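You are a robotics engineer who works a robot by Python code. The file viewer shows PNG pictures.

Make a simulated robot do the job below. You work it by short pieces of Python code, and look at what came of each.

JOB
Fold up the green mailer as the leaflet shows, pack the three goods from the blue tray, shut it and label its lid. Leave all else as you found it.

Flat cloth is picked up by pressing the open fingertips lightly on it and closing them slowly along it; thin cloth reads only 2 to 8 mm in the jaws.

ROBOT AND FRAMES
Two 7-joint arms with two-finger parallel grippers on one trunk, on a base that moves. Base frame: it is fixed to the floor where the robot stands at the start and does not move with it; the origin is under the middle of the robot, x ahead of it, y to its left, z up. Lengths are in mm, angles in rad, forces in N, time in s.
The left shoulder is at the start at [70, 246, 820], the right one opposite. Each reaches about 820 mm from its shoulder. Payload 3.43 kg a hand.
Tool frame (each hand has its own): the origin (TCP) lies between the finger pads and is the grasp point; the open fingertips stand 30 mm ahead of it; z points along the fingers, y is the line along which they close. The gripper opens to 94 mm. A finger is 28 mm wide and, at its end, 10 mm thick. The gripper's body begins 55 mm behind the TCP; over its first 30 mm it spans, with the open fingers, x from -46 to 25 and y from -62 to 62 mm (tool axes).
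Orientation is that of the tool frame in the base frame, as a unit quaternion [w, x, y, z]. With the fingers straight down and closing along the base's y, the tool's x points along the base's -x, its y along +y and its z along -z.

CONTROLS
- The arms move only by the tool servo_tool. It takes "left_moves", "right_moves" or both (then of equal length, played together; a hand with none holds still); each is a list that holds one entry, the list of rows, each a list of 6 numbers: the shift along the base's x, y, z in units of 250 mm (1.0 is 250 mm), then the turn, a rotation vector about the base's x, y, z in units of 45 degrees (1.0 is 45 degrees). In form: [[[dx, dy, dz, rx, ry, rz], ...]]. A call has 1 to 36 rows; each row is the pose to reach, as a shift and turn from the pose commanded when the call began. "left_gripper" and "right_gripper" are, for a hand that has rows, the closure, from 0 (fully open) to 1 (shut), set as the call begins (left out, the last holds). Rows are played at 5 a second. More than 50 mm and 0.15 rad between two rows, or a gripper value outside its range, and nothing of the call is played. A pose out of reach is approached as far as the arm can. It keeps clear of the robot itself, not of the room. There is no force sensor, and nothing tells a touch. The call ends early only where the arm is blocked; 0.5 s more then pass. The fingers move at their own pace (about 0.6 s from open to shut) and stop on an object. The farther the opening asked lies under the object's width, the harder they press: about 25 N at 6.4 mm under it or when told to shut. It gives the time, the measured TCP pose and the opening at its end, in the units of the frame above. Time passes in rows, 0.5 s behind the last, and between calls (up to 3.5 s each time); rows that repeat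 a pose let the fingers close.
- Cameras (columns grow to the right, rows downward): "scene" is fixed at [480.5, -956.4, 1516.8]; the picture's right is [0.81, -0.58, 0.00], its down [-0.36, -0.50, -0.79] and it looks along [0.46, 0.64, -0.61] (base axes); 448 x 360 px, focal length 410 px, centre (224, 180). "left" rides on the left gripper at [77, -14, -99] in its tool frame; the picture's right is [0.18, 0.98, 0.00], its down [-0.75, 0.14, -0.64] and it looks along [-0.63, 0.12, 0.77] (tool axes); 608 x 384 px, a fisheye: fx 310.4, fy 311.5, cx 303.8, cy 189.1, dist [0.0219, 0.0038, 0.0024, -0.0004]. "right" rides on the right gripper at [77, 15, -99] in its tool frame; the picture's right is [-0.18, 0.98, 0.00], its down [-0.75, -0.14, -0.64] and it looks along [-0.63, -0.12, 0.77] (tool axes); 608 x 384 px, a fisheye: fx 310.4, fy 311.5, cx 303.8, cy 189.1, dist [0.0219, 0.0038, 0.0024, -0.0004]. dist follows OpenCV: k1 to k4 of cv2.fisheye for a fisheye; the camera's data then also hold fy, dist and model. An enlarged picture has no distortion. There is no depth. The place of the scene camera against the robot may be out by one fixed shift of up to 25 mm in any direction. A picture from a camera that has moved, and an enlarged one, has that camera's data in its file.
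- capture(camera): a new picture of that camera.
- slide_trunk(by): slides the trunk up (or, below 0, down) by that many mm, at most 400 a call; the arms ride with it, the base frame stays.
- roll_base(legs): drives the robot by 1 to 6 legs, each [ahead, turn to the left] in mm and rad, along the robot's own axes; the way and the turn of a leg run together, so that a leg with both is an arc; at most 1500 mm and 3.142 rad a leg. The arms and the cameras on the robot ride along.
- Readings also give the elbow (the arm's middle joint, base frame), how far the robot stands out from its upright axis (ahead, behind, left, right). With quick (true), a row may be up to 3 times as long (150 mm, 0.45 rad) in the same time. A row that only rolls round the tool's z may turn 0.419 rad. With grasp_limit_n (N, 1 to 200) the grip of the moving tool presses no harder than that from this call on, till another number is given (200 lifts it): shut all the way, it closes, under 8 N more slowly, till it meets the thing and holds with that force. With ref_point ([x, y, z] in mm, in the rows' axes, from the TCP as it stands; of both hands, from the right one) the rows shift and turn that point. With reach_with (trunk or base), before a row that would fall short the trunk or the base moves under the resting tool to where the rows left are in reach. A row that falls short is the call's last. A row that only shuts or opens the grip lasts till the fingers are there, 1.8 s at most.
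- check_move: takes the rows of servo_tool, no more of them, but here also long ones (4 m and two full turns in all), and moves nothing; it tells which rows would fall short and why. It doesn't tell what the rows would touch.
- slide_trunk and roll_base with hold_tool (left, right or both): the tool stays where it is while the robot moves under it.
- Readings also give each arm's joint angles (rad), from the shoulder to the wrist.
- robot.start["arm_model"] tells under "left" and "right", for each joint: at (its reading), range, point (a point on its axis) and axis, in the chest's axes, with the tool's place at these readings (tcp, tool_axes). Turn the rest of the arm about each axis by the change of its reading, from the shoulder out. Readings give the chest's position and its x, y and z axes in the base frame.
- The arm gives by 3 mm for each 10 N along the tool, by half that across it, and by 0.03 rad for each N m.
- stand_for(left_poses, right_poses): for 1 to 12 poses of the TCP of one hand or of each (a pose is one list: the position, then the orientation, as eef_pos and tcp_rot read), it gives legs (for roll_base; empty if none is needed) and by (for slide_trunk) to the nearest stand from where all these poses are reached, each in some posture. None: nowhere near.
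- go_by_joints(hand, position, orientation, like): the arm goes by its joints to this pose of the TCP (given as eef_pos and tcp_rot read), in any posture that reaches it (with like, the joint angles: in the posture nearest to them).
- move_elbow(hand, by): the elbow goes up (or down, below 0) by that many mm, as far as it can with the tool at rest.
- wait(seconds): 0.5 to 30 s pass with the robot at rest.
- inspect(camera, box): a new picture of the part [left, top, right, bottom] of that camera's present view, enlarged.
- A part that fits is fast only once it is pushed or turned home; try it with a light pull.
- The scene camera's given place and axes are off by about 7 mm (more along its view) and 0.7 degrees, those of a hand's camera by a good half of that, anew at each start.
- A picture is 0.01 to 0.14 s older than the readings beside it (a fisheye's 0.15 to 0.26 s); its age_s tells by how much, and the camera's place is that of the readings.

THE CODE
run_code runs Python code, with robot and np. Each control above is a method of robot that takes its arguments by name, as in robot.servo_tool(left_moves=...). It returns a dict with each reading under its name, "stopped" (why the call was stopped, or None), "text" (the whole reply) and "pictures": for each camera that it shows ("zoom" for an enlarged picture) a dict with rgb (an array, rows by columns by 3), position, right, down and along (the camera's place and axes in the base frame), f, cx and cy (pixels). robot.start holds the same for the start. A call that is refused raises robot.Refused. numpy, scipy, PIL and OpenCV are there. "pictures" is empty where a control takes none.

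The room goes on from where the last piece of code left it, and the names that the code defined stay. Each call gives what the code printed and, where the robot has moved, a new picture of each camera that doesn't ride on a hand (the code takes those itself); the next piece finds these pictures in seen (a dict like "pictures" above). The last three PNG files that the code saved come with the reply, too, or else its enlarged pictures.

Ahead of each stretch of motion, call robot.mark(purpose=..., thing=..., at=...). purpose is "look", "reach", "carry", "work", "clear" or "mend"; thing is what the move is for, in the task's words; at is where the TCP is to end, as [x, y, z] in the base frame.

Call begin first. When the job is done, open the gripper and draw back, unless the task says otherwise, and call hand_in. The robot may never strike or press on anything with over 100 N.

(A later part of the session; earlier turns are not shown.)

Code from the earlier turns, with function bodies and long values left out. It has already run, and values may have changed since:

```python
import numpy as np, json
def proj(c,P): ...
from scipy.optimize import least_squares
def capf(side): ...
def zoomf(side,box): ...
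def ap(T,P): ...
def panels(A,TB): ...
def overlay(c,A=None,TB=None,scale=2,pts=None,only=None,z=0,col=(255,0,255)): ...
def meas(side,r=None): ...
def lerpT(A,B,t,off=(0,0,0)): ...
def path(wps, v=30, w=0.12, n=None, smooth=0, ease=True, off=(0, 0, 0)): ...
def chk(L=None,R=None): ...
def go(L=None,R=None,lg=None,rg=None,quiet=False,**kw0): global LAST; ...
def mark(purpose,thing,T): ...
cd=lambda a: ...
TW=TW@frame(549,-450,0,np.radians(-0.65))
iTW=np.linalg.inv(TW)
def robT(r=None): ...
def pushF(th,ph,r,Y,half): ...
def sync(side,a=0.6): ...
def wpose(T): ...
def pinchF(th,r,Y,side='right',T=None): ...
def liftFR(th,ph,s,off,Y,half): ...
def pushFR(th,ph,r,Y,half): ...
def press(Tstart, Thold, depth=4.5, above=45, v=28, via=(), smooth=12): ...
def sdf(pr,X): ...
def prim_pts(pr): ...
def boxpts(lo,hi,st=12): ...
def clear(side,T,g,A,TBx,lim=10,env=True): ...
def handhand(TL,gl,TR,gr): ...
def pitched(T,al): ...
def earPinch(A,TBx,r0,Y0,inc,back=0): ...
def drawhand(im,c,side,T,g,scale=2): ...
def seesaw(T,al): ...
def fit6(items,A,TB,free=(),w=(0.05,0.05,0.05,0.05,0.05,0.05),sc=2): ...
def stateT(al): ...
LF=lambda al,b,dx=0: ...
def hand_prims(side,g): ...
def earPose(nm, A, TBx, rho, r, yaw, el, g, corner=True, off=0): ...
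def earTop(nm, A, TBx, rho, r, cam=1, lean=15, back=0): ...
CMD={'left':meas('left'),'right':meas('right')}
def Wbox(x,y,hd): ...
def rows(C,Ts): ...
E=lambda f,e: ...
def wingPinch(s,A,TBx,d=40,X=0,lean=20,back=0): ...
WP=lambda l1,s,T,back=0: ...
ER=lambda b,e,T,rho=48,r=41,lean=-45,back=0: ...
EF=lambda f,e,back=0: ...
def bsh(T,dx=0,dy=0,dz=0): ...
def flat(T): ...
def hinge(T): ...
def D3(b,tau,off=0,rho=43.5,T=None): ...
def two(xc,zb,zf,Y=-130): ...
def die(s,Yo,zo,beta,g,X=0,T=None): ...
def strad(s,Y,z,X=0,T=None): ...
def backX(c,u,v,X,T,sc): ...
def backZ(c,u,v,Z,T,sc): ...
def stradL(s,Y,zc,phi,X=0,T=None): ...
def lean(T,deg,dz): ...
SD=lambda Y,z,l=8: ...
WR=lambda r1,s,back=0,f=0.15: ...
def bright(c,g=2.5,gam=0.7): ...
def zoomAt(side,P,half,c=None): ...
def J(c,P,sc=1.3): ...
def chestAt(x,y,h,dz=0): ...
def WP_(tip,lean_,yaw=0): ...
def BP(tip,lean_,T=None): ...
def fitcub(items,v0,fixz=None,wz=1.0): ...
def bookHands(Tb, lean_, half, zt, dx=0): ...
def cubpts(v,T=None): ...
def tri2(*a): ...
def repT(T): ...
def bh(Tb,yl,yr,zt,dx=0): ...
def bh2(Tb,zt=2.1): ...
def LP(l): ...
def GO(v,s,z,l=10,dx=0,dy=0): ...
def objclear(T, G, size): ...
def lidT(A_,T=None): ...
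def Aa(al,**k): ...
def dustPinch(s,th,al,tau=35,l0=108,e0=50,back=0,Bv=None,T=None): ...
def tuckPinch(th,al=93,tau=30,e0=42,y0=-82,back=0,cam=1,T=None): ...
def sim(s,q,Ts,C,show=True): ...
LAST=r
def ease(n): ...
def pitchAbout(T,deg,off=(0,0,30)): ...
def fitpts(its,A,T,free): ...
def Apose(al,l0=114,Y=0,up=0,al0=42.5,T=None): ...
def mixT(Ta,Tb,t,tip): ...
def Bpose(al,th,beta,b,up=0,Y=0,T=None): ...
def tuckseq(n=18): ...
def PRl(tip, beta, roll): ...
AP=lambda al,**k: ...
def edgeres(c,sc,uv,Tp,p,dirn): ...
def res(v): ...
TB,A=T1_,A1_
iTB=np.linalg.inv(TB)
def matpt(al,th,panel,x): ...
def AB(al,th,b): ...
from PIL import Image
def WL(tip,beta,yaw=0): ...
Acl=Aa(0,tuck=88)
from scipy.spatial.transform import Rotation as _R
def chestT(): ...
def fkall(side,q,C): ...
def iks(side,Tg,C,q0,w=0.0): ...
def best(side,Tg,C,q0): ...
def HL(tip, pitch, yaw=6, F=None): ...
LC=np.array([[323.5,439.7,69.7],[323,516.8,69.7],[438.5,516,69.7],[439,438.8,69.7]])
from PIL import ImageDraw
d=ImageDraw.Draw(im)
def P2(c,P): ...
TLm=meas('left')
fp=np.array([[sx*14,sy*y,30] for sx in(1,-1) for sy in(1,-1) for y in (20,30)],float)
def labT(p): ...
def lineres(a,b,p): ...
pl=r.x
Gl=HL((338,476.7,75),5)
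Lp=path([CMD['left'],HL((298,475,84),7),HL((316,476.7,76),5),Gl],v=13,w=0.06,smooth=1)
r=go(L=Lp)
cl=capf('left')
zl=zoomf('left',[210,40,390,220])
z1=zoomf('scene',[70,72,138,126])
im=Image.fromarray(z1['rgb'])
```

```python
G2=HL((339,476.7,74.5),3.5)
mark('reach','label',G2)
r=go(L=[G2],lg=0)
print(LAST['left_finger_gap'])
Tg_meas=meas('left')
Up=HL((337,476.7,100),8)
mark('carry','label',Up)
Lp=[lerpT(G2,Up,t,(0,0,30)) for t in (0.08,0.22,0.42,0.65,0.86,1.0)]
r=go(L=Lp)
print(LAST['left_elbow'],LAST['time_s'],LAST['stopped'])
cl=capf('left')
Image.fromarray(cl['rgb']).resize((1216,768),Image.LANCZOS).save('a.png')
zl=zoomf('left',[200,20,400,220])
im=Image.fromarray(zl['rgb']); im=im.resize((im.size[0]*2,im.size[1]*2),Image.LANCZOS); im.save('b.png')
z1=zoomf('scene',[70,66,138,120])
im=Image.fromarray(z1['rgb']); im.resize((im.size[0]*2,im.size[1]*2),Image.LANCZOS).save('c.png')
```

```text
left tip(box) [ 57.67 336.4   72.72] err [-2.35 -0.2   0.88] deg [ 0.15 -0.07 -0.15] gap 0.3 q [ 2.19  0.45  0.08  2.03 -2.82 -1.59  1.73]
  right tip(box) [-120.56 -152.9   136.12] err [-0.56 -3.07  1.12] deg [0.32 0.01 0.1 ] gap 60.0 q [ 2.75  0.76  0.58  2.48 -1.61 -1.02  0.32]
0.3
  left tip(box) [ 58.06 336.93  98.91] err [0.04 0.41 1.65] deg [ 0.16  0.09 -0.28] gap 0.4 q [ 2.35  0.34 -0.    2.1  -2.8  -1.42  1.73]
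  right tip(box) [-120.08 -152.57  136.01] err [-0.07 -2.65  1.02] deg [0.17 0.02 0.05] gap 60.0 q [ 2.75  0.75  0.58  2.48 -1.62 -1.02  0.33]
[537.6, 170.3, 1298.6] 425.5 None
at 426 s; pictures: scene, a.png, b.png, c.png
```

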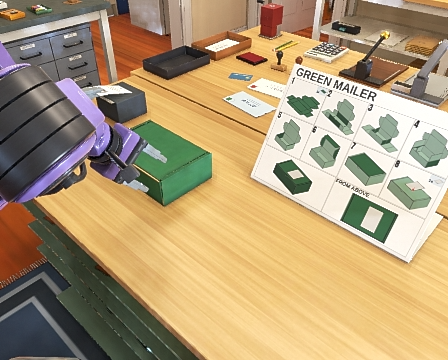

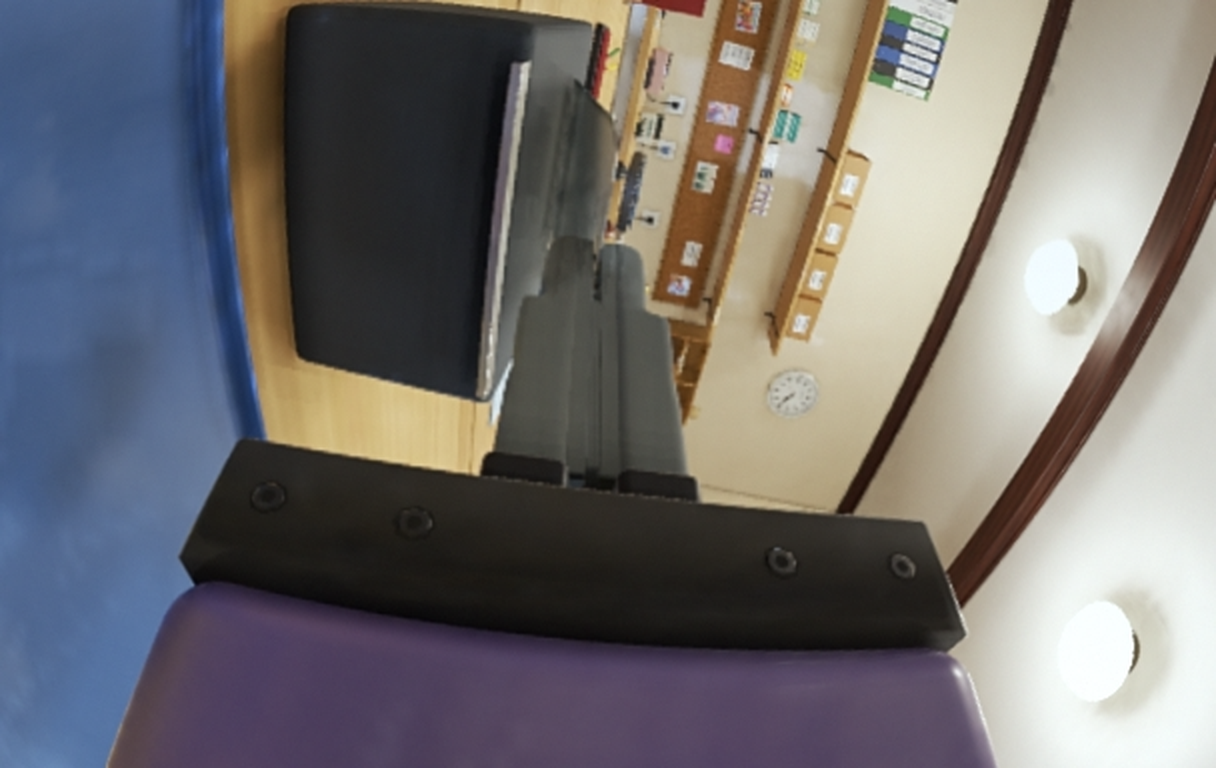

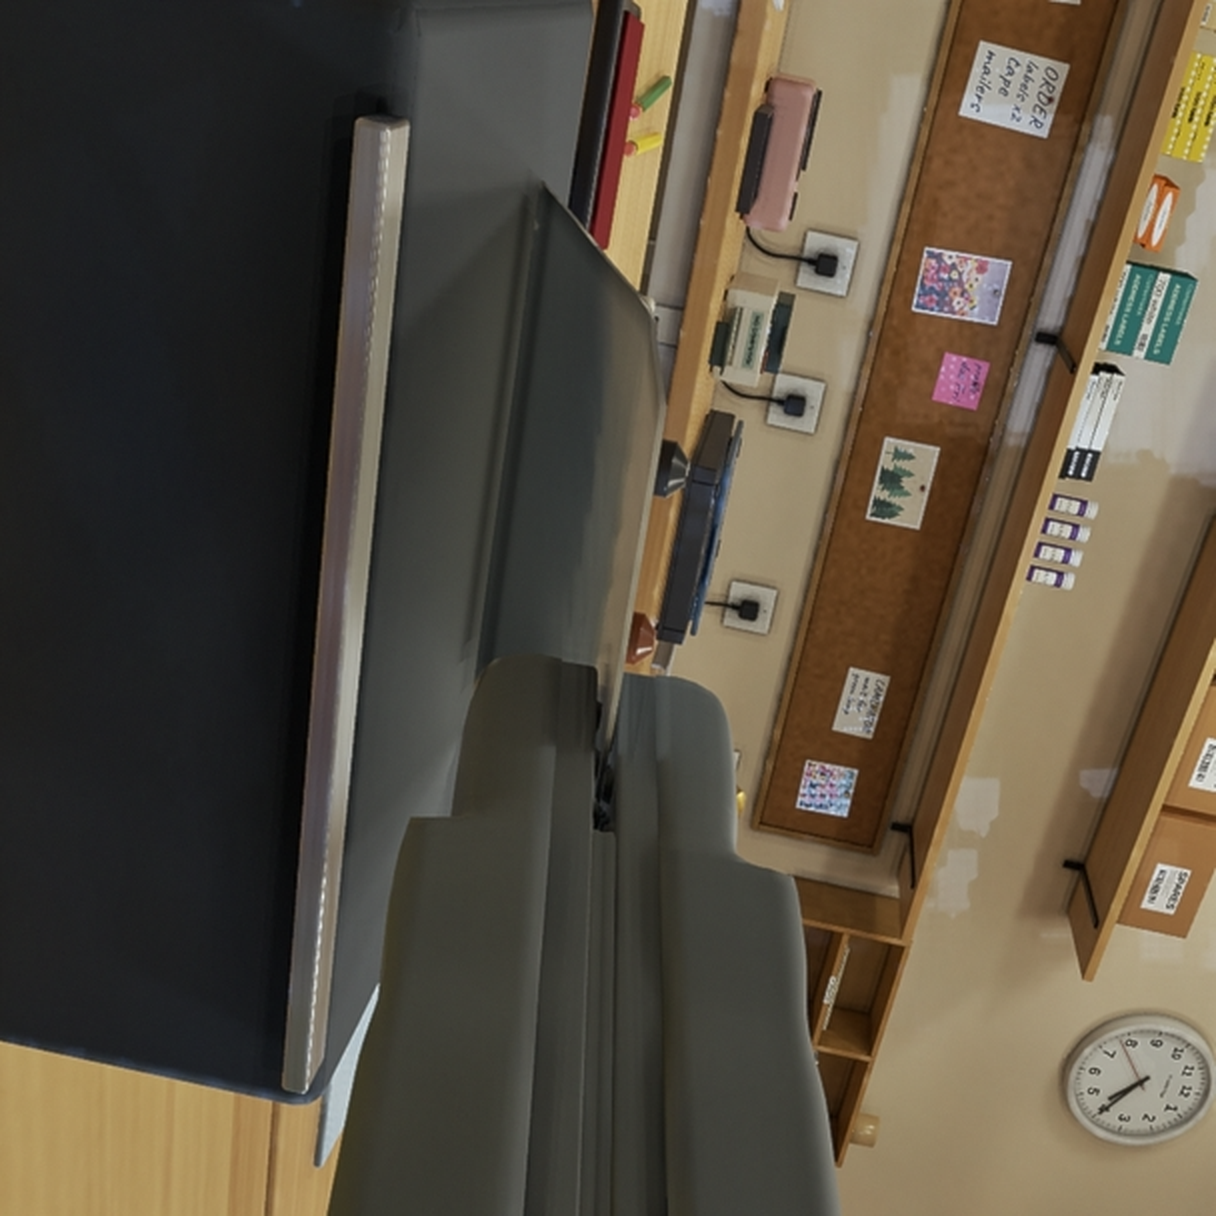

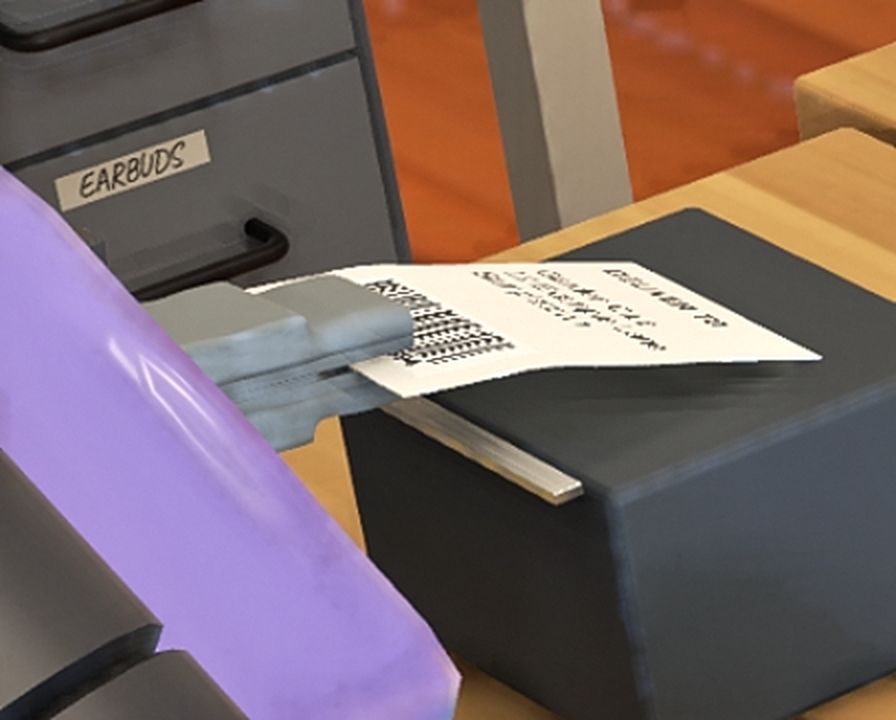

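```python
Hov=HL((-42,-20.3,120),5,F=TB)
Lw=[CMD['left'],HL((330,466,128),8,8),HL((290,330,140),6,8),HL((242,175,134),5,6),Hov]
Lp=path(Lw,v=26,w=0.1,smooth=1)
Rh=PRl((22,-82,158),14,90)
n=len(Lp)
Rp=[CMD['right']]*(n-11)+path([CMD['right'],PRl((-55,-120,160),28,90),Rh],n=11,smooth=1)
print(n,len(Rp))
for a,b in zip(Lp,Rp): print(ap(iTW@a,np.array([[0,0,30.]]))[0].round(0),ap(iTB@b,np.array([[0,0,30.]]))[0].round(0), clear('left',a,0,Acl,TB,lim=20),clear('right',b,0,Acl,TB,lim=25), round(handhand(a,0,b,0)))
r=chk(L=Lp,R=Rp)
Rp2=PRl((38,-20.3,75),8,90); Lp2=HL((-42,-20.3,90),6,F=TB)
print(handhand(Lp2,0,Rp2,0),clear('left',Lp2,0,Acl,TB,lim=30))
r=chk(L=Lp+[Lp2],R=Rp+[Rp2])
```

```text
19 19
[333. 471. 115.] [-120. -150.  135.] {} {} 353
[329. 464. 128.] [-120. -150.  135.] {} {} 341
[324. 447. 130.] [-120. -150.  135.] {} {} 323
[319. 428. 131.] [-120. -150.  135.] {} {} 305
[313. 409. 133.] [-120. -150.  135.] {} {} 285
[307. 389. 135.] [-120. -150.  135.] {} {} 264
[301. 367. 137.] [-120. -150.  135.] {} {} 242
[294. 344. 139.] [-120. -150.  135.] {} {} 220
[287. 321. 140.] [-110. -145.  139.] {} {} 194
[280. 297. 139.] [ -99. -140.  143.] {'body|F': 18, 'body|L1': 17, 'body|L2': 18, 'body|L3': 18} {} 171
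[272. 273. 138.] [ -87. -135.  148.] {'body|F': 20} {} 152
[265. 251. 137.] [ -73. -128.  153.] {} {} 138
[259. 229. 136.] [ -58. -122.  159.] {} {} 118
[252. 208. 135.] [ -43. -114.  160.] {} {} 102
[246. 189. 135.] [ -27. -106.  159.] {} {} 87
[241. 170. 133.] [-13. -99. 159.] {} {} 79
[239. 153. 129.] [ -0. -93. 158.] {} {} 71
[237. 137. 126.] [ 11. -87. 158.] {} {} 71
[234. 120. 123.] [ 22. -82. 158.] {} {} 67
check: every row is in reach
54 {'f+|F': 19, 'f+|lid': 15, 'f+|tuck': 19, 'f-|F': 5, 'f-|lid': 5, 'f-|tuck': 5}
check: every row is in reach
at 426 s; pictures: scene
```

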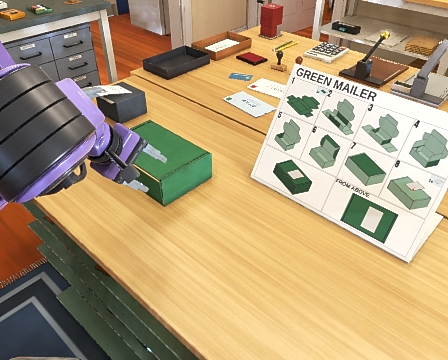

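```python
Lw=[CMD['left'],HL((329,466,128),8,8),HL((281,335,143),6,8),HL((240,175,134),5,6),Hov]
Lp=path(Lw,v=26,w=0.1,smooth=1); n=len(Lp)
Rp=[CMD['right']]*(n-11)+path([CMD['right'],PRl((-55,-120,160),28,90),Rh],n=11,smooth=1)
print([clear('left',a,0,Acl,TB,lim=20) for a in Lp])
mark('carry','label',Lp2)
r=go(L=Lp,R=Rp,rg=0)
print(LAST['left_elbow'],LAST['time_s'],LAST['stopped'])
cl=capf('left'); cr=capf('right')
overlay(cl,Acl,TB,2).save('a.png'); overlay(cr,Acl,TB,2).save('b.png')
z1=zoomf('scene',[110,105,230,210])
im=Image.fromarray(z1['rgb']); im.resize((im.size[0]*2,im.size[1]*2),Image.LANCZOS).save('c.png')
```

```text
[{}, {}, {}, {}, {}, {}, {}, {}, {}, {}, {}, {}, {}, {}, {}, {}, {}, {}, {}]
  left tip(box) [-40.74 -19.79 119.69] err [ 1.28  0.39 -0.2 ] deg [0.05 0.22 0.22] gap 0.4 q [ 2.07 -0.21  0.87  1.88 -1.74 -2.09  1.59]
  right tip(box) [ 22.08 -84.8  158.46] err [ 0.19 -2.77  0.49] deg [-0.06  0.22 -0.02] gap 0.2 q [ 2.27  0.31  0.89  1.43 -0.63 -1.36 -0.39]
[601.1, -3.5, 1244.4] 429.8 None
at 430 s; pictures: scene, a.png, b.png, c.png
```

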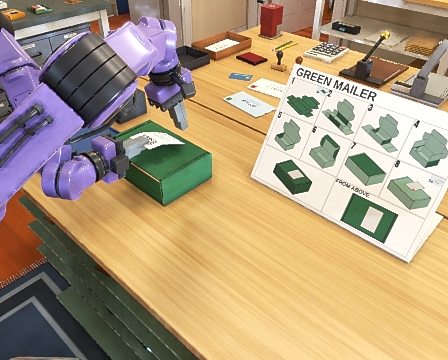

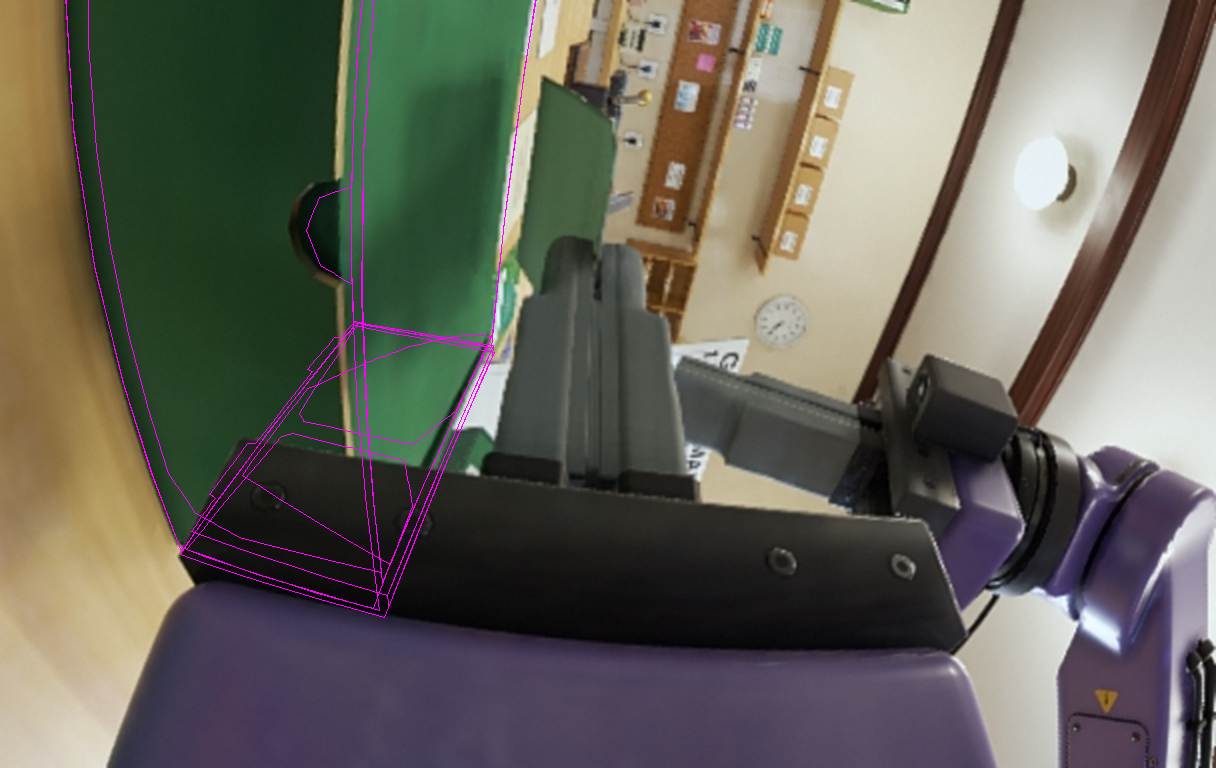

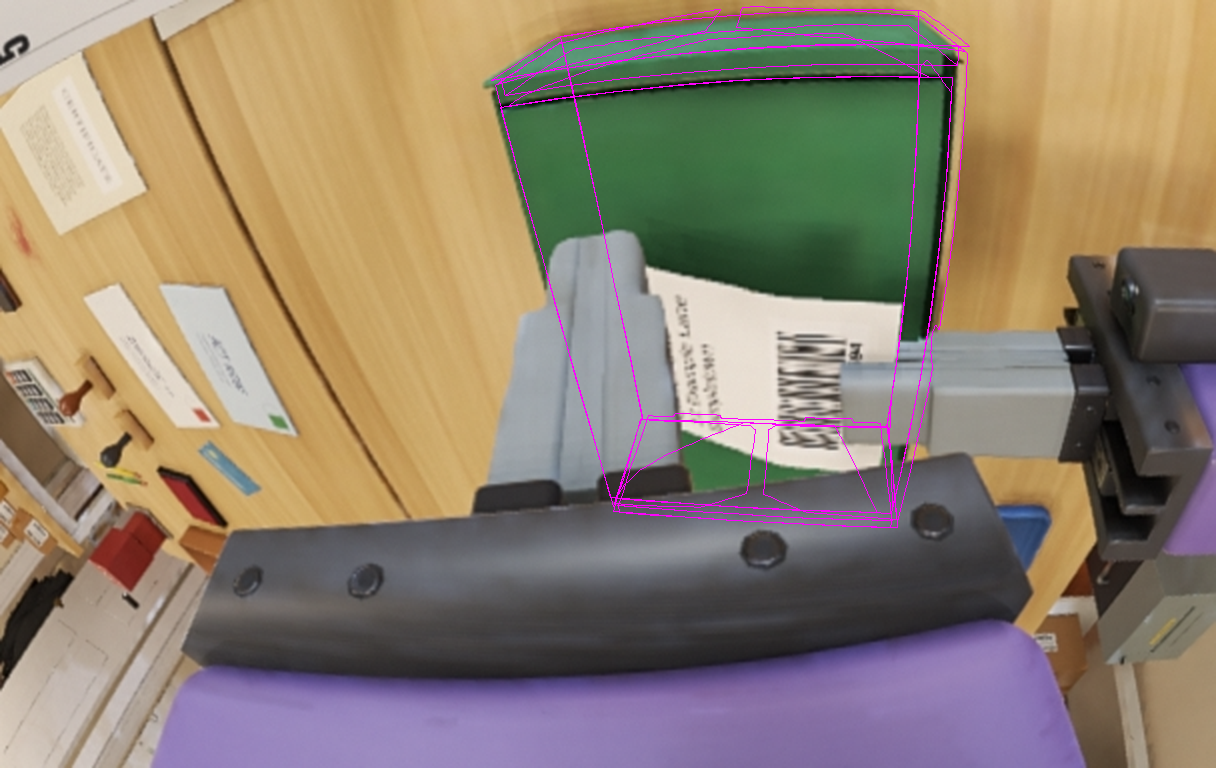

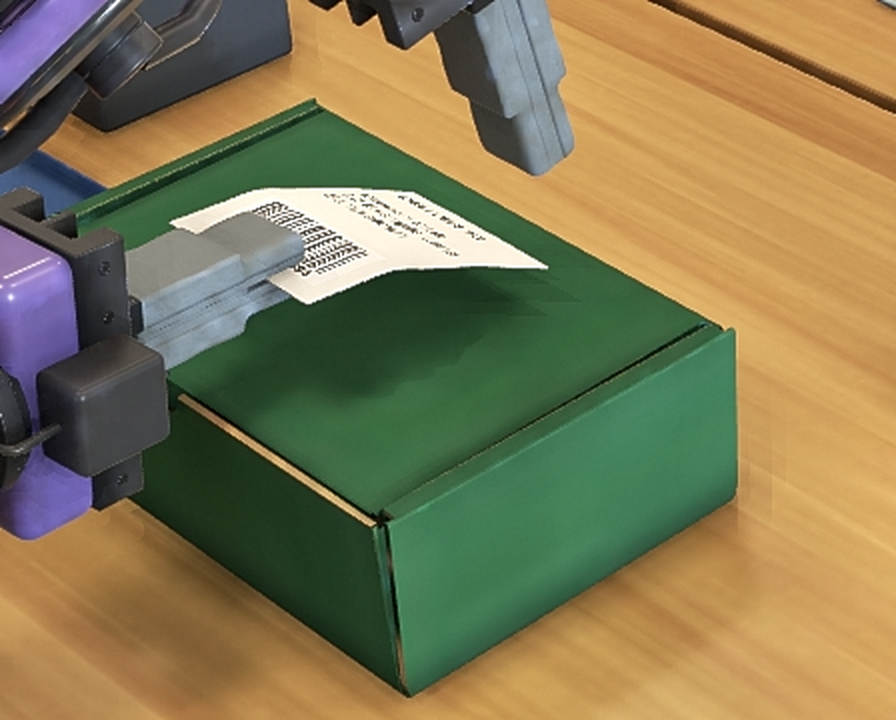

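```python
zr=zoomf('right',[230,0,500,260])
im=Image.fromarray(zr['rgb']); print(im.size); im.resize((im.size[0]*2,im.size[1]*2),Image.LANCZOS).save('a.png')
zs=zoomf('scene',[114,112,218,196])
im=Image.fromarray(zs['rgb']); print(im.size); im.resize((im.size[0]*3,im.size[1]*3),Image.LANCZOS).save('b.png')
zl=zoomf('left',[140,0,340,200])
im=Image.fromarray(zl['rgb']); print(im.size); im.resize((im.size[0]*2,im.size[1]*2),Image.LANCZOS).save('c.png')
PN=panels(Acl)
print(type(PN))
for k,v in PN.items():
    try:
        print(k, np.round(np.array(v),1).tolist() if k in('lid','F','B','L1','R1','L2','R2') else '')
    except Exception as e: print(k,type(v),[np.round(np.array(x),1).tolist() for x in v] if k in('lid','F','B','R1','R2') else '')
```

```text
(608, 608)
(448, 360)
(608, 608)
Traceback (most recent call last):
  File "code268", line 8, in <module>
    PN=panels(Acl)
TypeError: panels() missing 1 required positional argument: 'TB'
at 430 s; pictures: a.png, b.png, c.png
```

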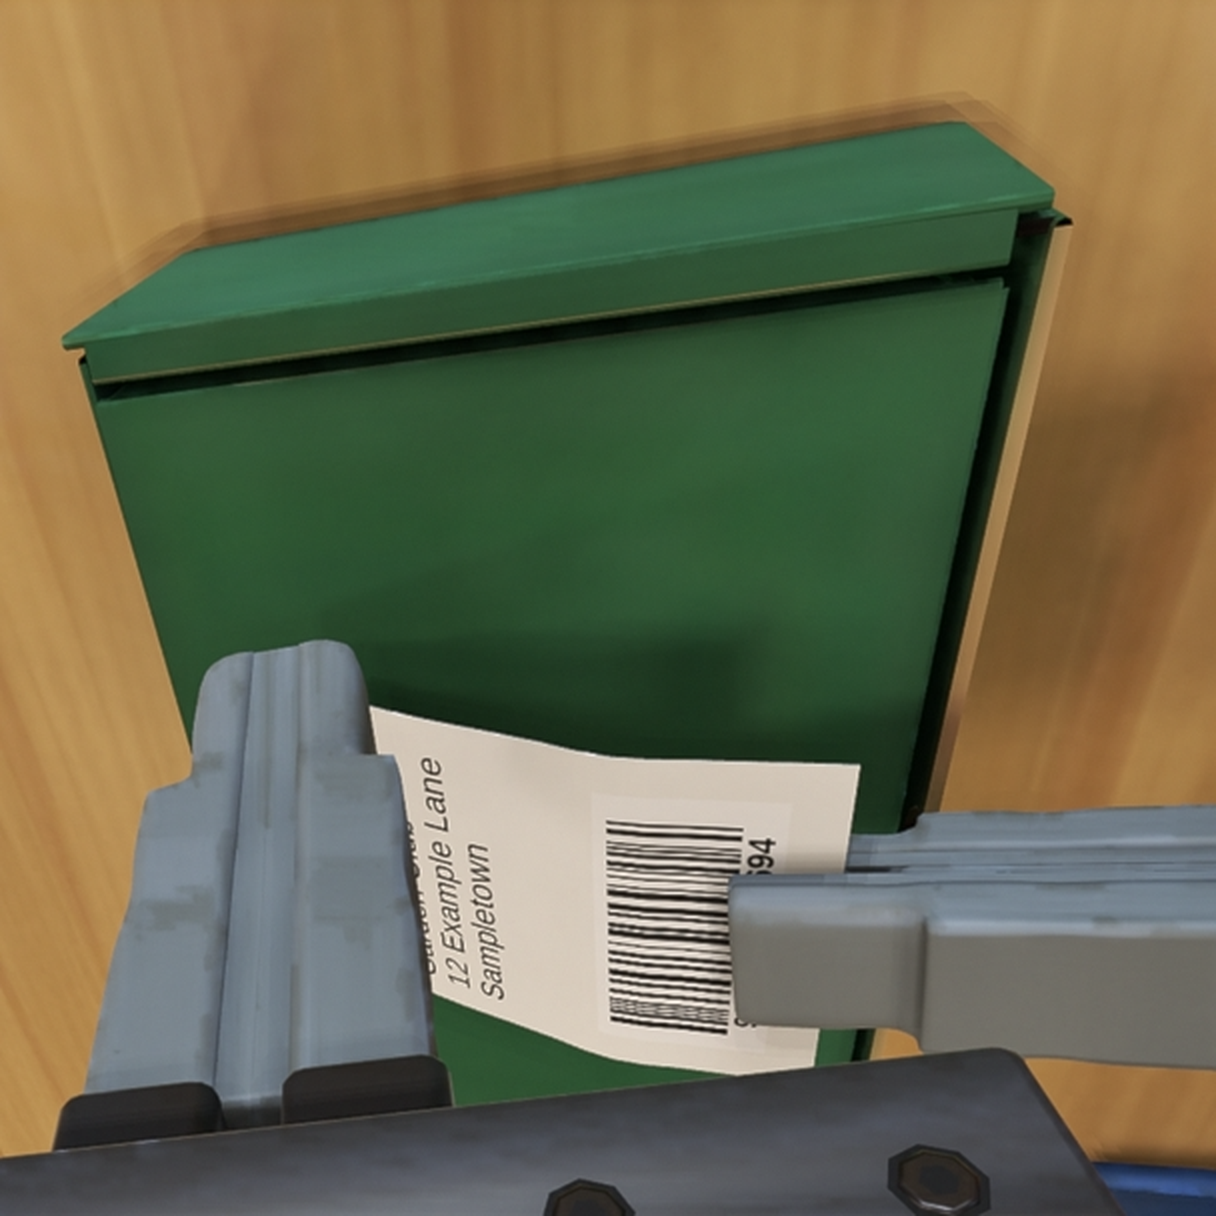

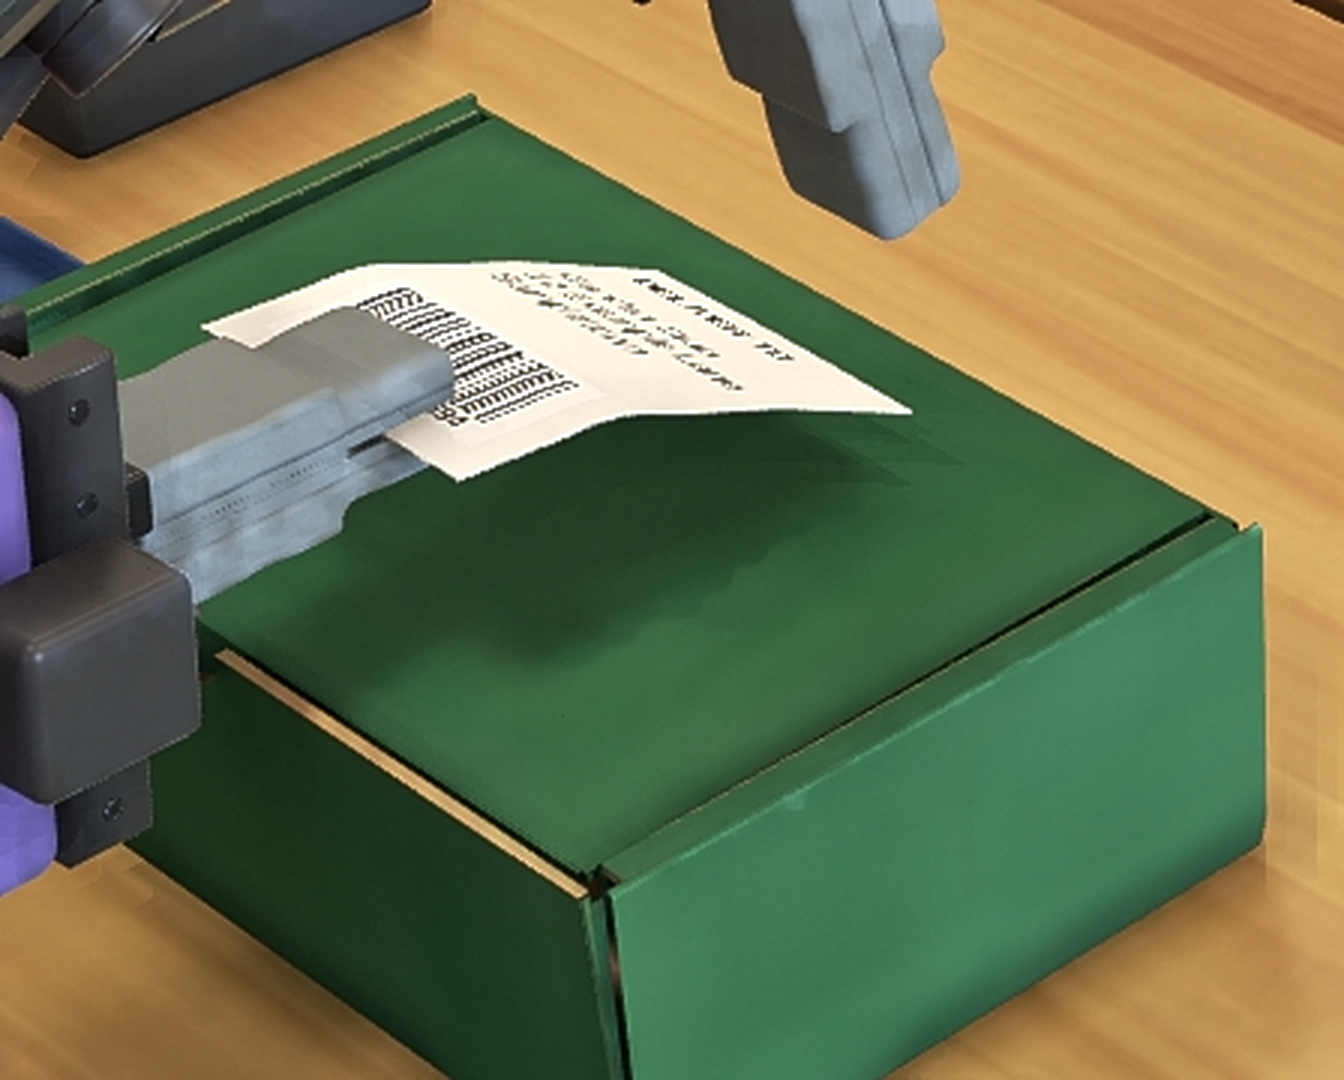

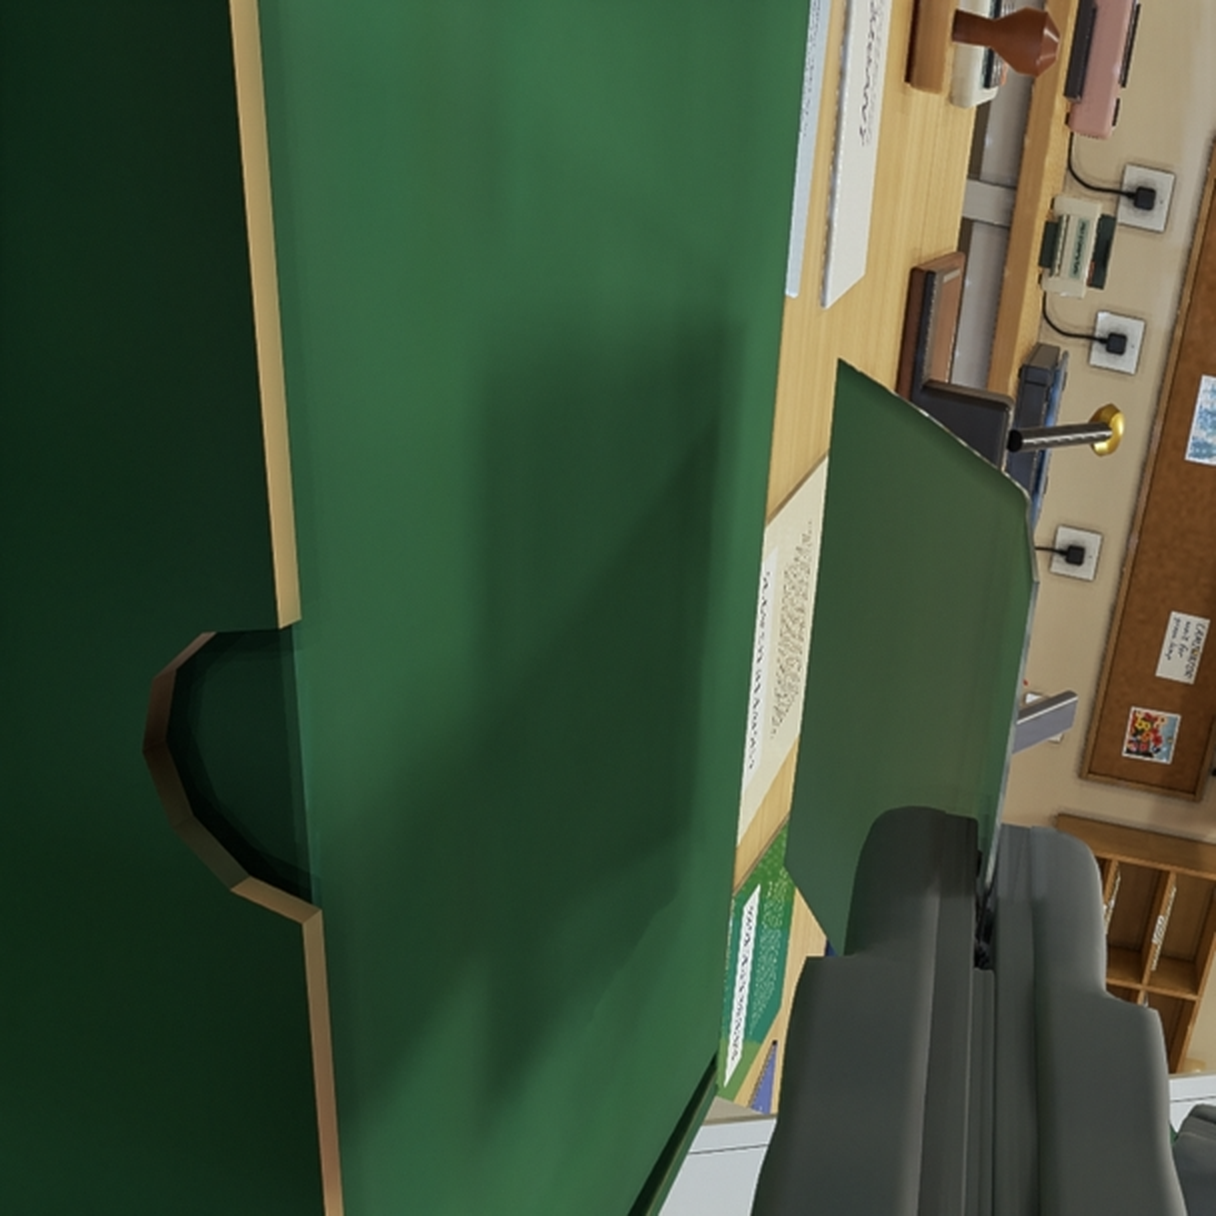

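```python
def t2b(*a):
    p,e=tri2(*a); return ap(iTB@TW,np.array([p]))[0].round(1),e
print('FR',t2b((zr,2,860,766),(zs,3,460,482)))
print('BL',t2b((zl,2,839,358),(zs,3,655,269)))
print('BR',t2b((zl,2,785,866),(zs,3,913,413)))
print('lid RB',t2b((zr,2,97,402),(zs,3,1207,519)))
print('lid RF',t2b((zr,2,1005,285),(zs,3,585,876)))
print('wall RB',t2b((zr,2,63,343),(zs,3,1260,527)))
print('wall RF',t2b((zr,2,1054,196),(zs,3,611,890)))
print('notch R',t2b((zl,2,321,910),(zs,3,228,650)))
for nm,uv in dict(lidRB=(1207,519),lidRF=(585,876),lidLB=(480,122),wallLB=(472,95),wallRB=(1260,527),wallRF=(611,890),notchR=(228,650)).items():
    print(nm,'scene',backZ(zs,*uv,74.7 if nm.startswith('lid') else (77 if nm.startswith('wall') else 73),TB,3))
print('left notch',backZ(zl,298,622,73,TB,2),backZ(zl,321,910,73,TB,2))
for z in (118,120,122): print(z,'scene FR,FL',backZ(zs,460,482,z,TB,3),backZ(zs,202,326,z,TB,3),'right FR',backZ(zr,860,766,z,TB,2))
PN=panels(Acl,np.eye(4))
for k,v in PN.items():
    if k in('lid','F','B','R1','R2','L2'):
        print(k,[np.round(np.array(x),1).tolist() for x in v] if isinstance(v,(tuple,list)) else np.round(v,1).tolist())
```

```text
FR (array([-53.9, -51.4, 116.1]), array([1.1, 1.1]))
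BL (array([48.6, 19.5, 85.9]), array([0.1, 0.1]))
BR (array([ 50. , -56.4,  85.1]), array([0.6, 0.6]))
lid RB (array([  82.7, -105.9,   67.3]), array([1.3, 1.3]))
lid RF (array([ -73.8, -105.4,   65.5]), array([0.3, 0.3]))
wall RB (array([  85.1, -117.9,   69.9]), array([1., 1.]))
wall RF (array([ -76.9, -117.6,   70.5]), array([0.6, 0.6]))
notch R (array([-80.4,  -9.6,  71.6]), array([0.1, 0.1]))
lidRB scene [  73.66 -113.56   74.7 ]
lidRF scene [ -80.94 -115.04   74.7 ]
lidLB scene [ 72.96 108.39  74.7 ]
wallLB scene [ 76.73 115.52  77.  ]
wallRB scene [  76.37 -125.3    77.  ]
wallRF scene [ -82.11 -123.89   77.  ]
notchR scene [-81.7  -11.63  73.  ]
left notch [-83.27  12.66  73.  ] [-83.06  -8.16  73.  ]
118 scene FR,FL [-55.72 -55.4  118.  ] [-56.08  21.32 118.  ] right FR [-54.1  -51.46 118.  ]
120 scene FR,FL [-57.47 -57.96 120.  ] [-57.83  18.47 120.  ] right FR [-53.71 -52.83 120.  ]
122 scene FR,FL [-59.22 -60.52 122.  ] [-59.58  15.61 122.  ] right FR [-53.31 -54.21 122.  ]
F [[[-0.0, -0.0, 1.0, -78.7], [0.0, -1.0, -0.0, 0.0], [1.0, 0.0, 0.0, -1.4], [0.0, 0.0, 0.0, 1.0]], [[0.0, -118.2], [74.7, -118.2], [74.7, -10.0], [67.7, -7.0], [64.7, 0.0], [67.7, 7.0], [74.7, 10.0], [74.7, 118.2], [0.0, 118.2]]]
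B [[[0.0, 0.0, -1.0, 78.7], [0.0, 1.0, 0.0, 0.0], [1.0, 0.0, 0.0, -1.4], [0.0, 0.0, 0.0, 1.0]], [[0.0, -118.2], [74.7, -118.2], [74.7, 118.2], [0.0, 118.2]]]
L2 [[[-0.0, -1.0, -0.0, 0.0], [-1.0, 0.0, -0.0, 120.7], [0.0, 0.0, -1.0, 74.9], [0.0, 0.0, 0.0, 1.0]], [[0.0, -76.2], [6.4, -76.2], [6.4, 76.2], [0.0, 76.2]]]
R1 [[[0.0, 1.0, -0.0, 0.0], [-0.0, 0.0, 1.0, -120.7], [1.0, 0.0, 0.0, -1.4], [0.0, 0.0, 0.0, 1.0]], [[0.0, -80.0], [76.2, -80.0], [76.2, 80.0], [0.0, 80.0]]]
R2 [[[-0.0, 1.0, -0.0, 0.0], [1.0, 0.0, 0.0, -120.7], [0.0, 0.0, -1.0, 74.9], [0.0, 0.0, 0.0, 1.0]], [[0.0, -76.2], [6.4, -76.2], [6.4, 76.2], [0.0, 76.2]]]
lid [[[-1.0, 0.0, 0.0, 80.0], [0.0, 1.0, 0.0, 0.0], [0.0, 0.0, -1.0, 73.3], [0.0, 0.0, 0.0, 1.0]], [[0.0, -109.8], [155.0, -109.8], [155.0, 109.8], [0.0, 109.8]]]
at 430 s; pictures: none, as the robot has not moved
```

```python
La=HL((-36.5,-22,107),5.5,F=TB); Lb=HL((-39.5,-22,91.5),8,F=TB)
Lp=[lerpT(Hov,La,t,(0,0,30)) for t in (0.2,0.5,0.8,1.0)]+[lerpT(La,Lb,t,(0,0,30)) for t in (0.25,0.5,0.72,0.9,1.0)]
Rb=PRl((37,-22,96),8,90)
Rp=path([CMD['right'],PRl((33,-38,125),10,90),Rb],n=9,smooth=1)
for a,b in zip(Lp,Rp): print(ap(iTB@a,np.array([[0,0,30.]]))[0].round(0),ap(iTB@b,np.array([[0,0,30.]]))[0].round(0), clear('left',a,0,Acl,TB,lim=10), round(handhand(a,0,b,0)))
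mark('carry','label',Lb)
r=go(L=Lp,R=Rp)
def shots():
    global cl,cr,zr,zs,zl
    cl=capf('left'); cr=capf('right')
    zr=zoomf('right',[200,0,500,260])
    im=Image.fromarray(zr['rgb']); im.resize((im.size[0]*2,im.size[1]*2),Image.LANCZOS).save('a.png')
    zs=zoomf('scene',[114,112,218,196])
    im=Image.fromarray(zs['rgb']); im.resize((im.size[0]*3,im.size[1]*3),Image.LANCZOS).save('b.png')
    zl=zoomf('left',[190,0,390,200])
    im=Image.fromarray(zl['rgb']); im.resize((im.size[0]*2,im.size[1]*2),Image.LANCZOS).save('c.png')
shots()
```

```text
[-41. -21. 117.] [ 24. -76. 153.] {} 64
[-39. -21. 114.] [ 25. -69. 148.] {} 60
[-38. -22. 110.] [ 27. -61. 142.] {} 58
[-36. -22. 107.] [ 30. -52. 135.] {} 56
[-37. -22. 103.] [ 32. -42. 128.] {} 58
[-38. -22.  99.] [ 34. -35. 120.] {} 60
[-39. -22.  96.] [ 35. -30. 111.] {} 61
[-39. -22.  93.] [ 36. -26. 103.] {'f-|lid': 8, 'f-|F': 10, 'f-|tuck': 9} 61
[-39. -22.  92.] [ 37. -22.  96.] {'f-|lid': 7, 'f-|F': 8, 'f-|tuck': 8} 60
  left tip(box) [-39.66 -21.97  91.26] err [-0.16  0.03 -0.25] deg [ 0.04 -0.03  0.01] gap 0.4 q [ 2.01 -0.22  0.84  1.84 -1.77 -2.05  1.57]
  right tip(box) [ 37.18 -23.22  96.48] err [ 0.27 -1.27  0.49] deg [0.08 0.17 0.02] gap 0.2 q [ 2.05  0.09  0.92  1.15 -0.56 -1.41 -0.39]
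at 432 s; pictures: scene, a.png, b.png, c.png
```

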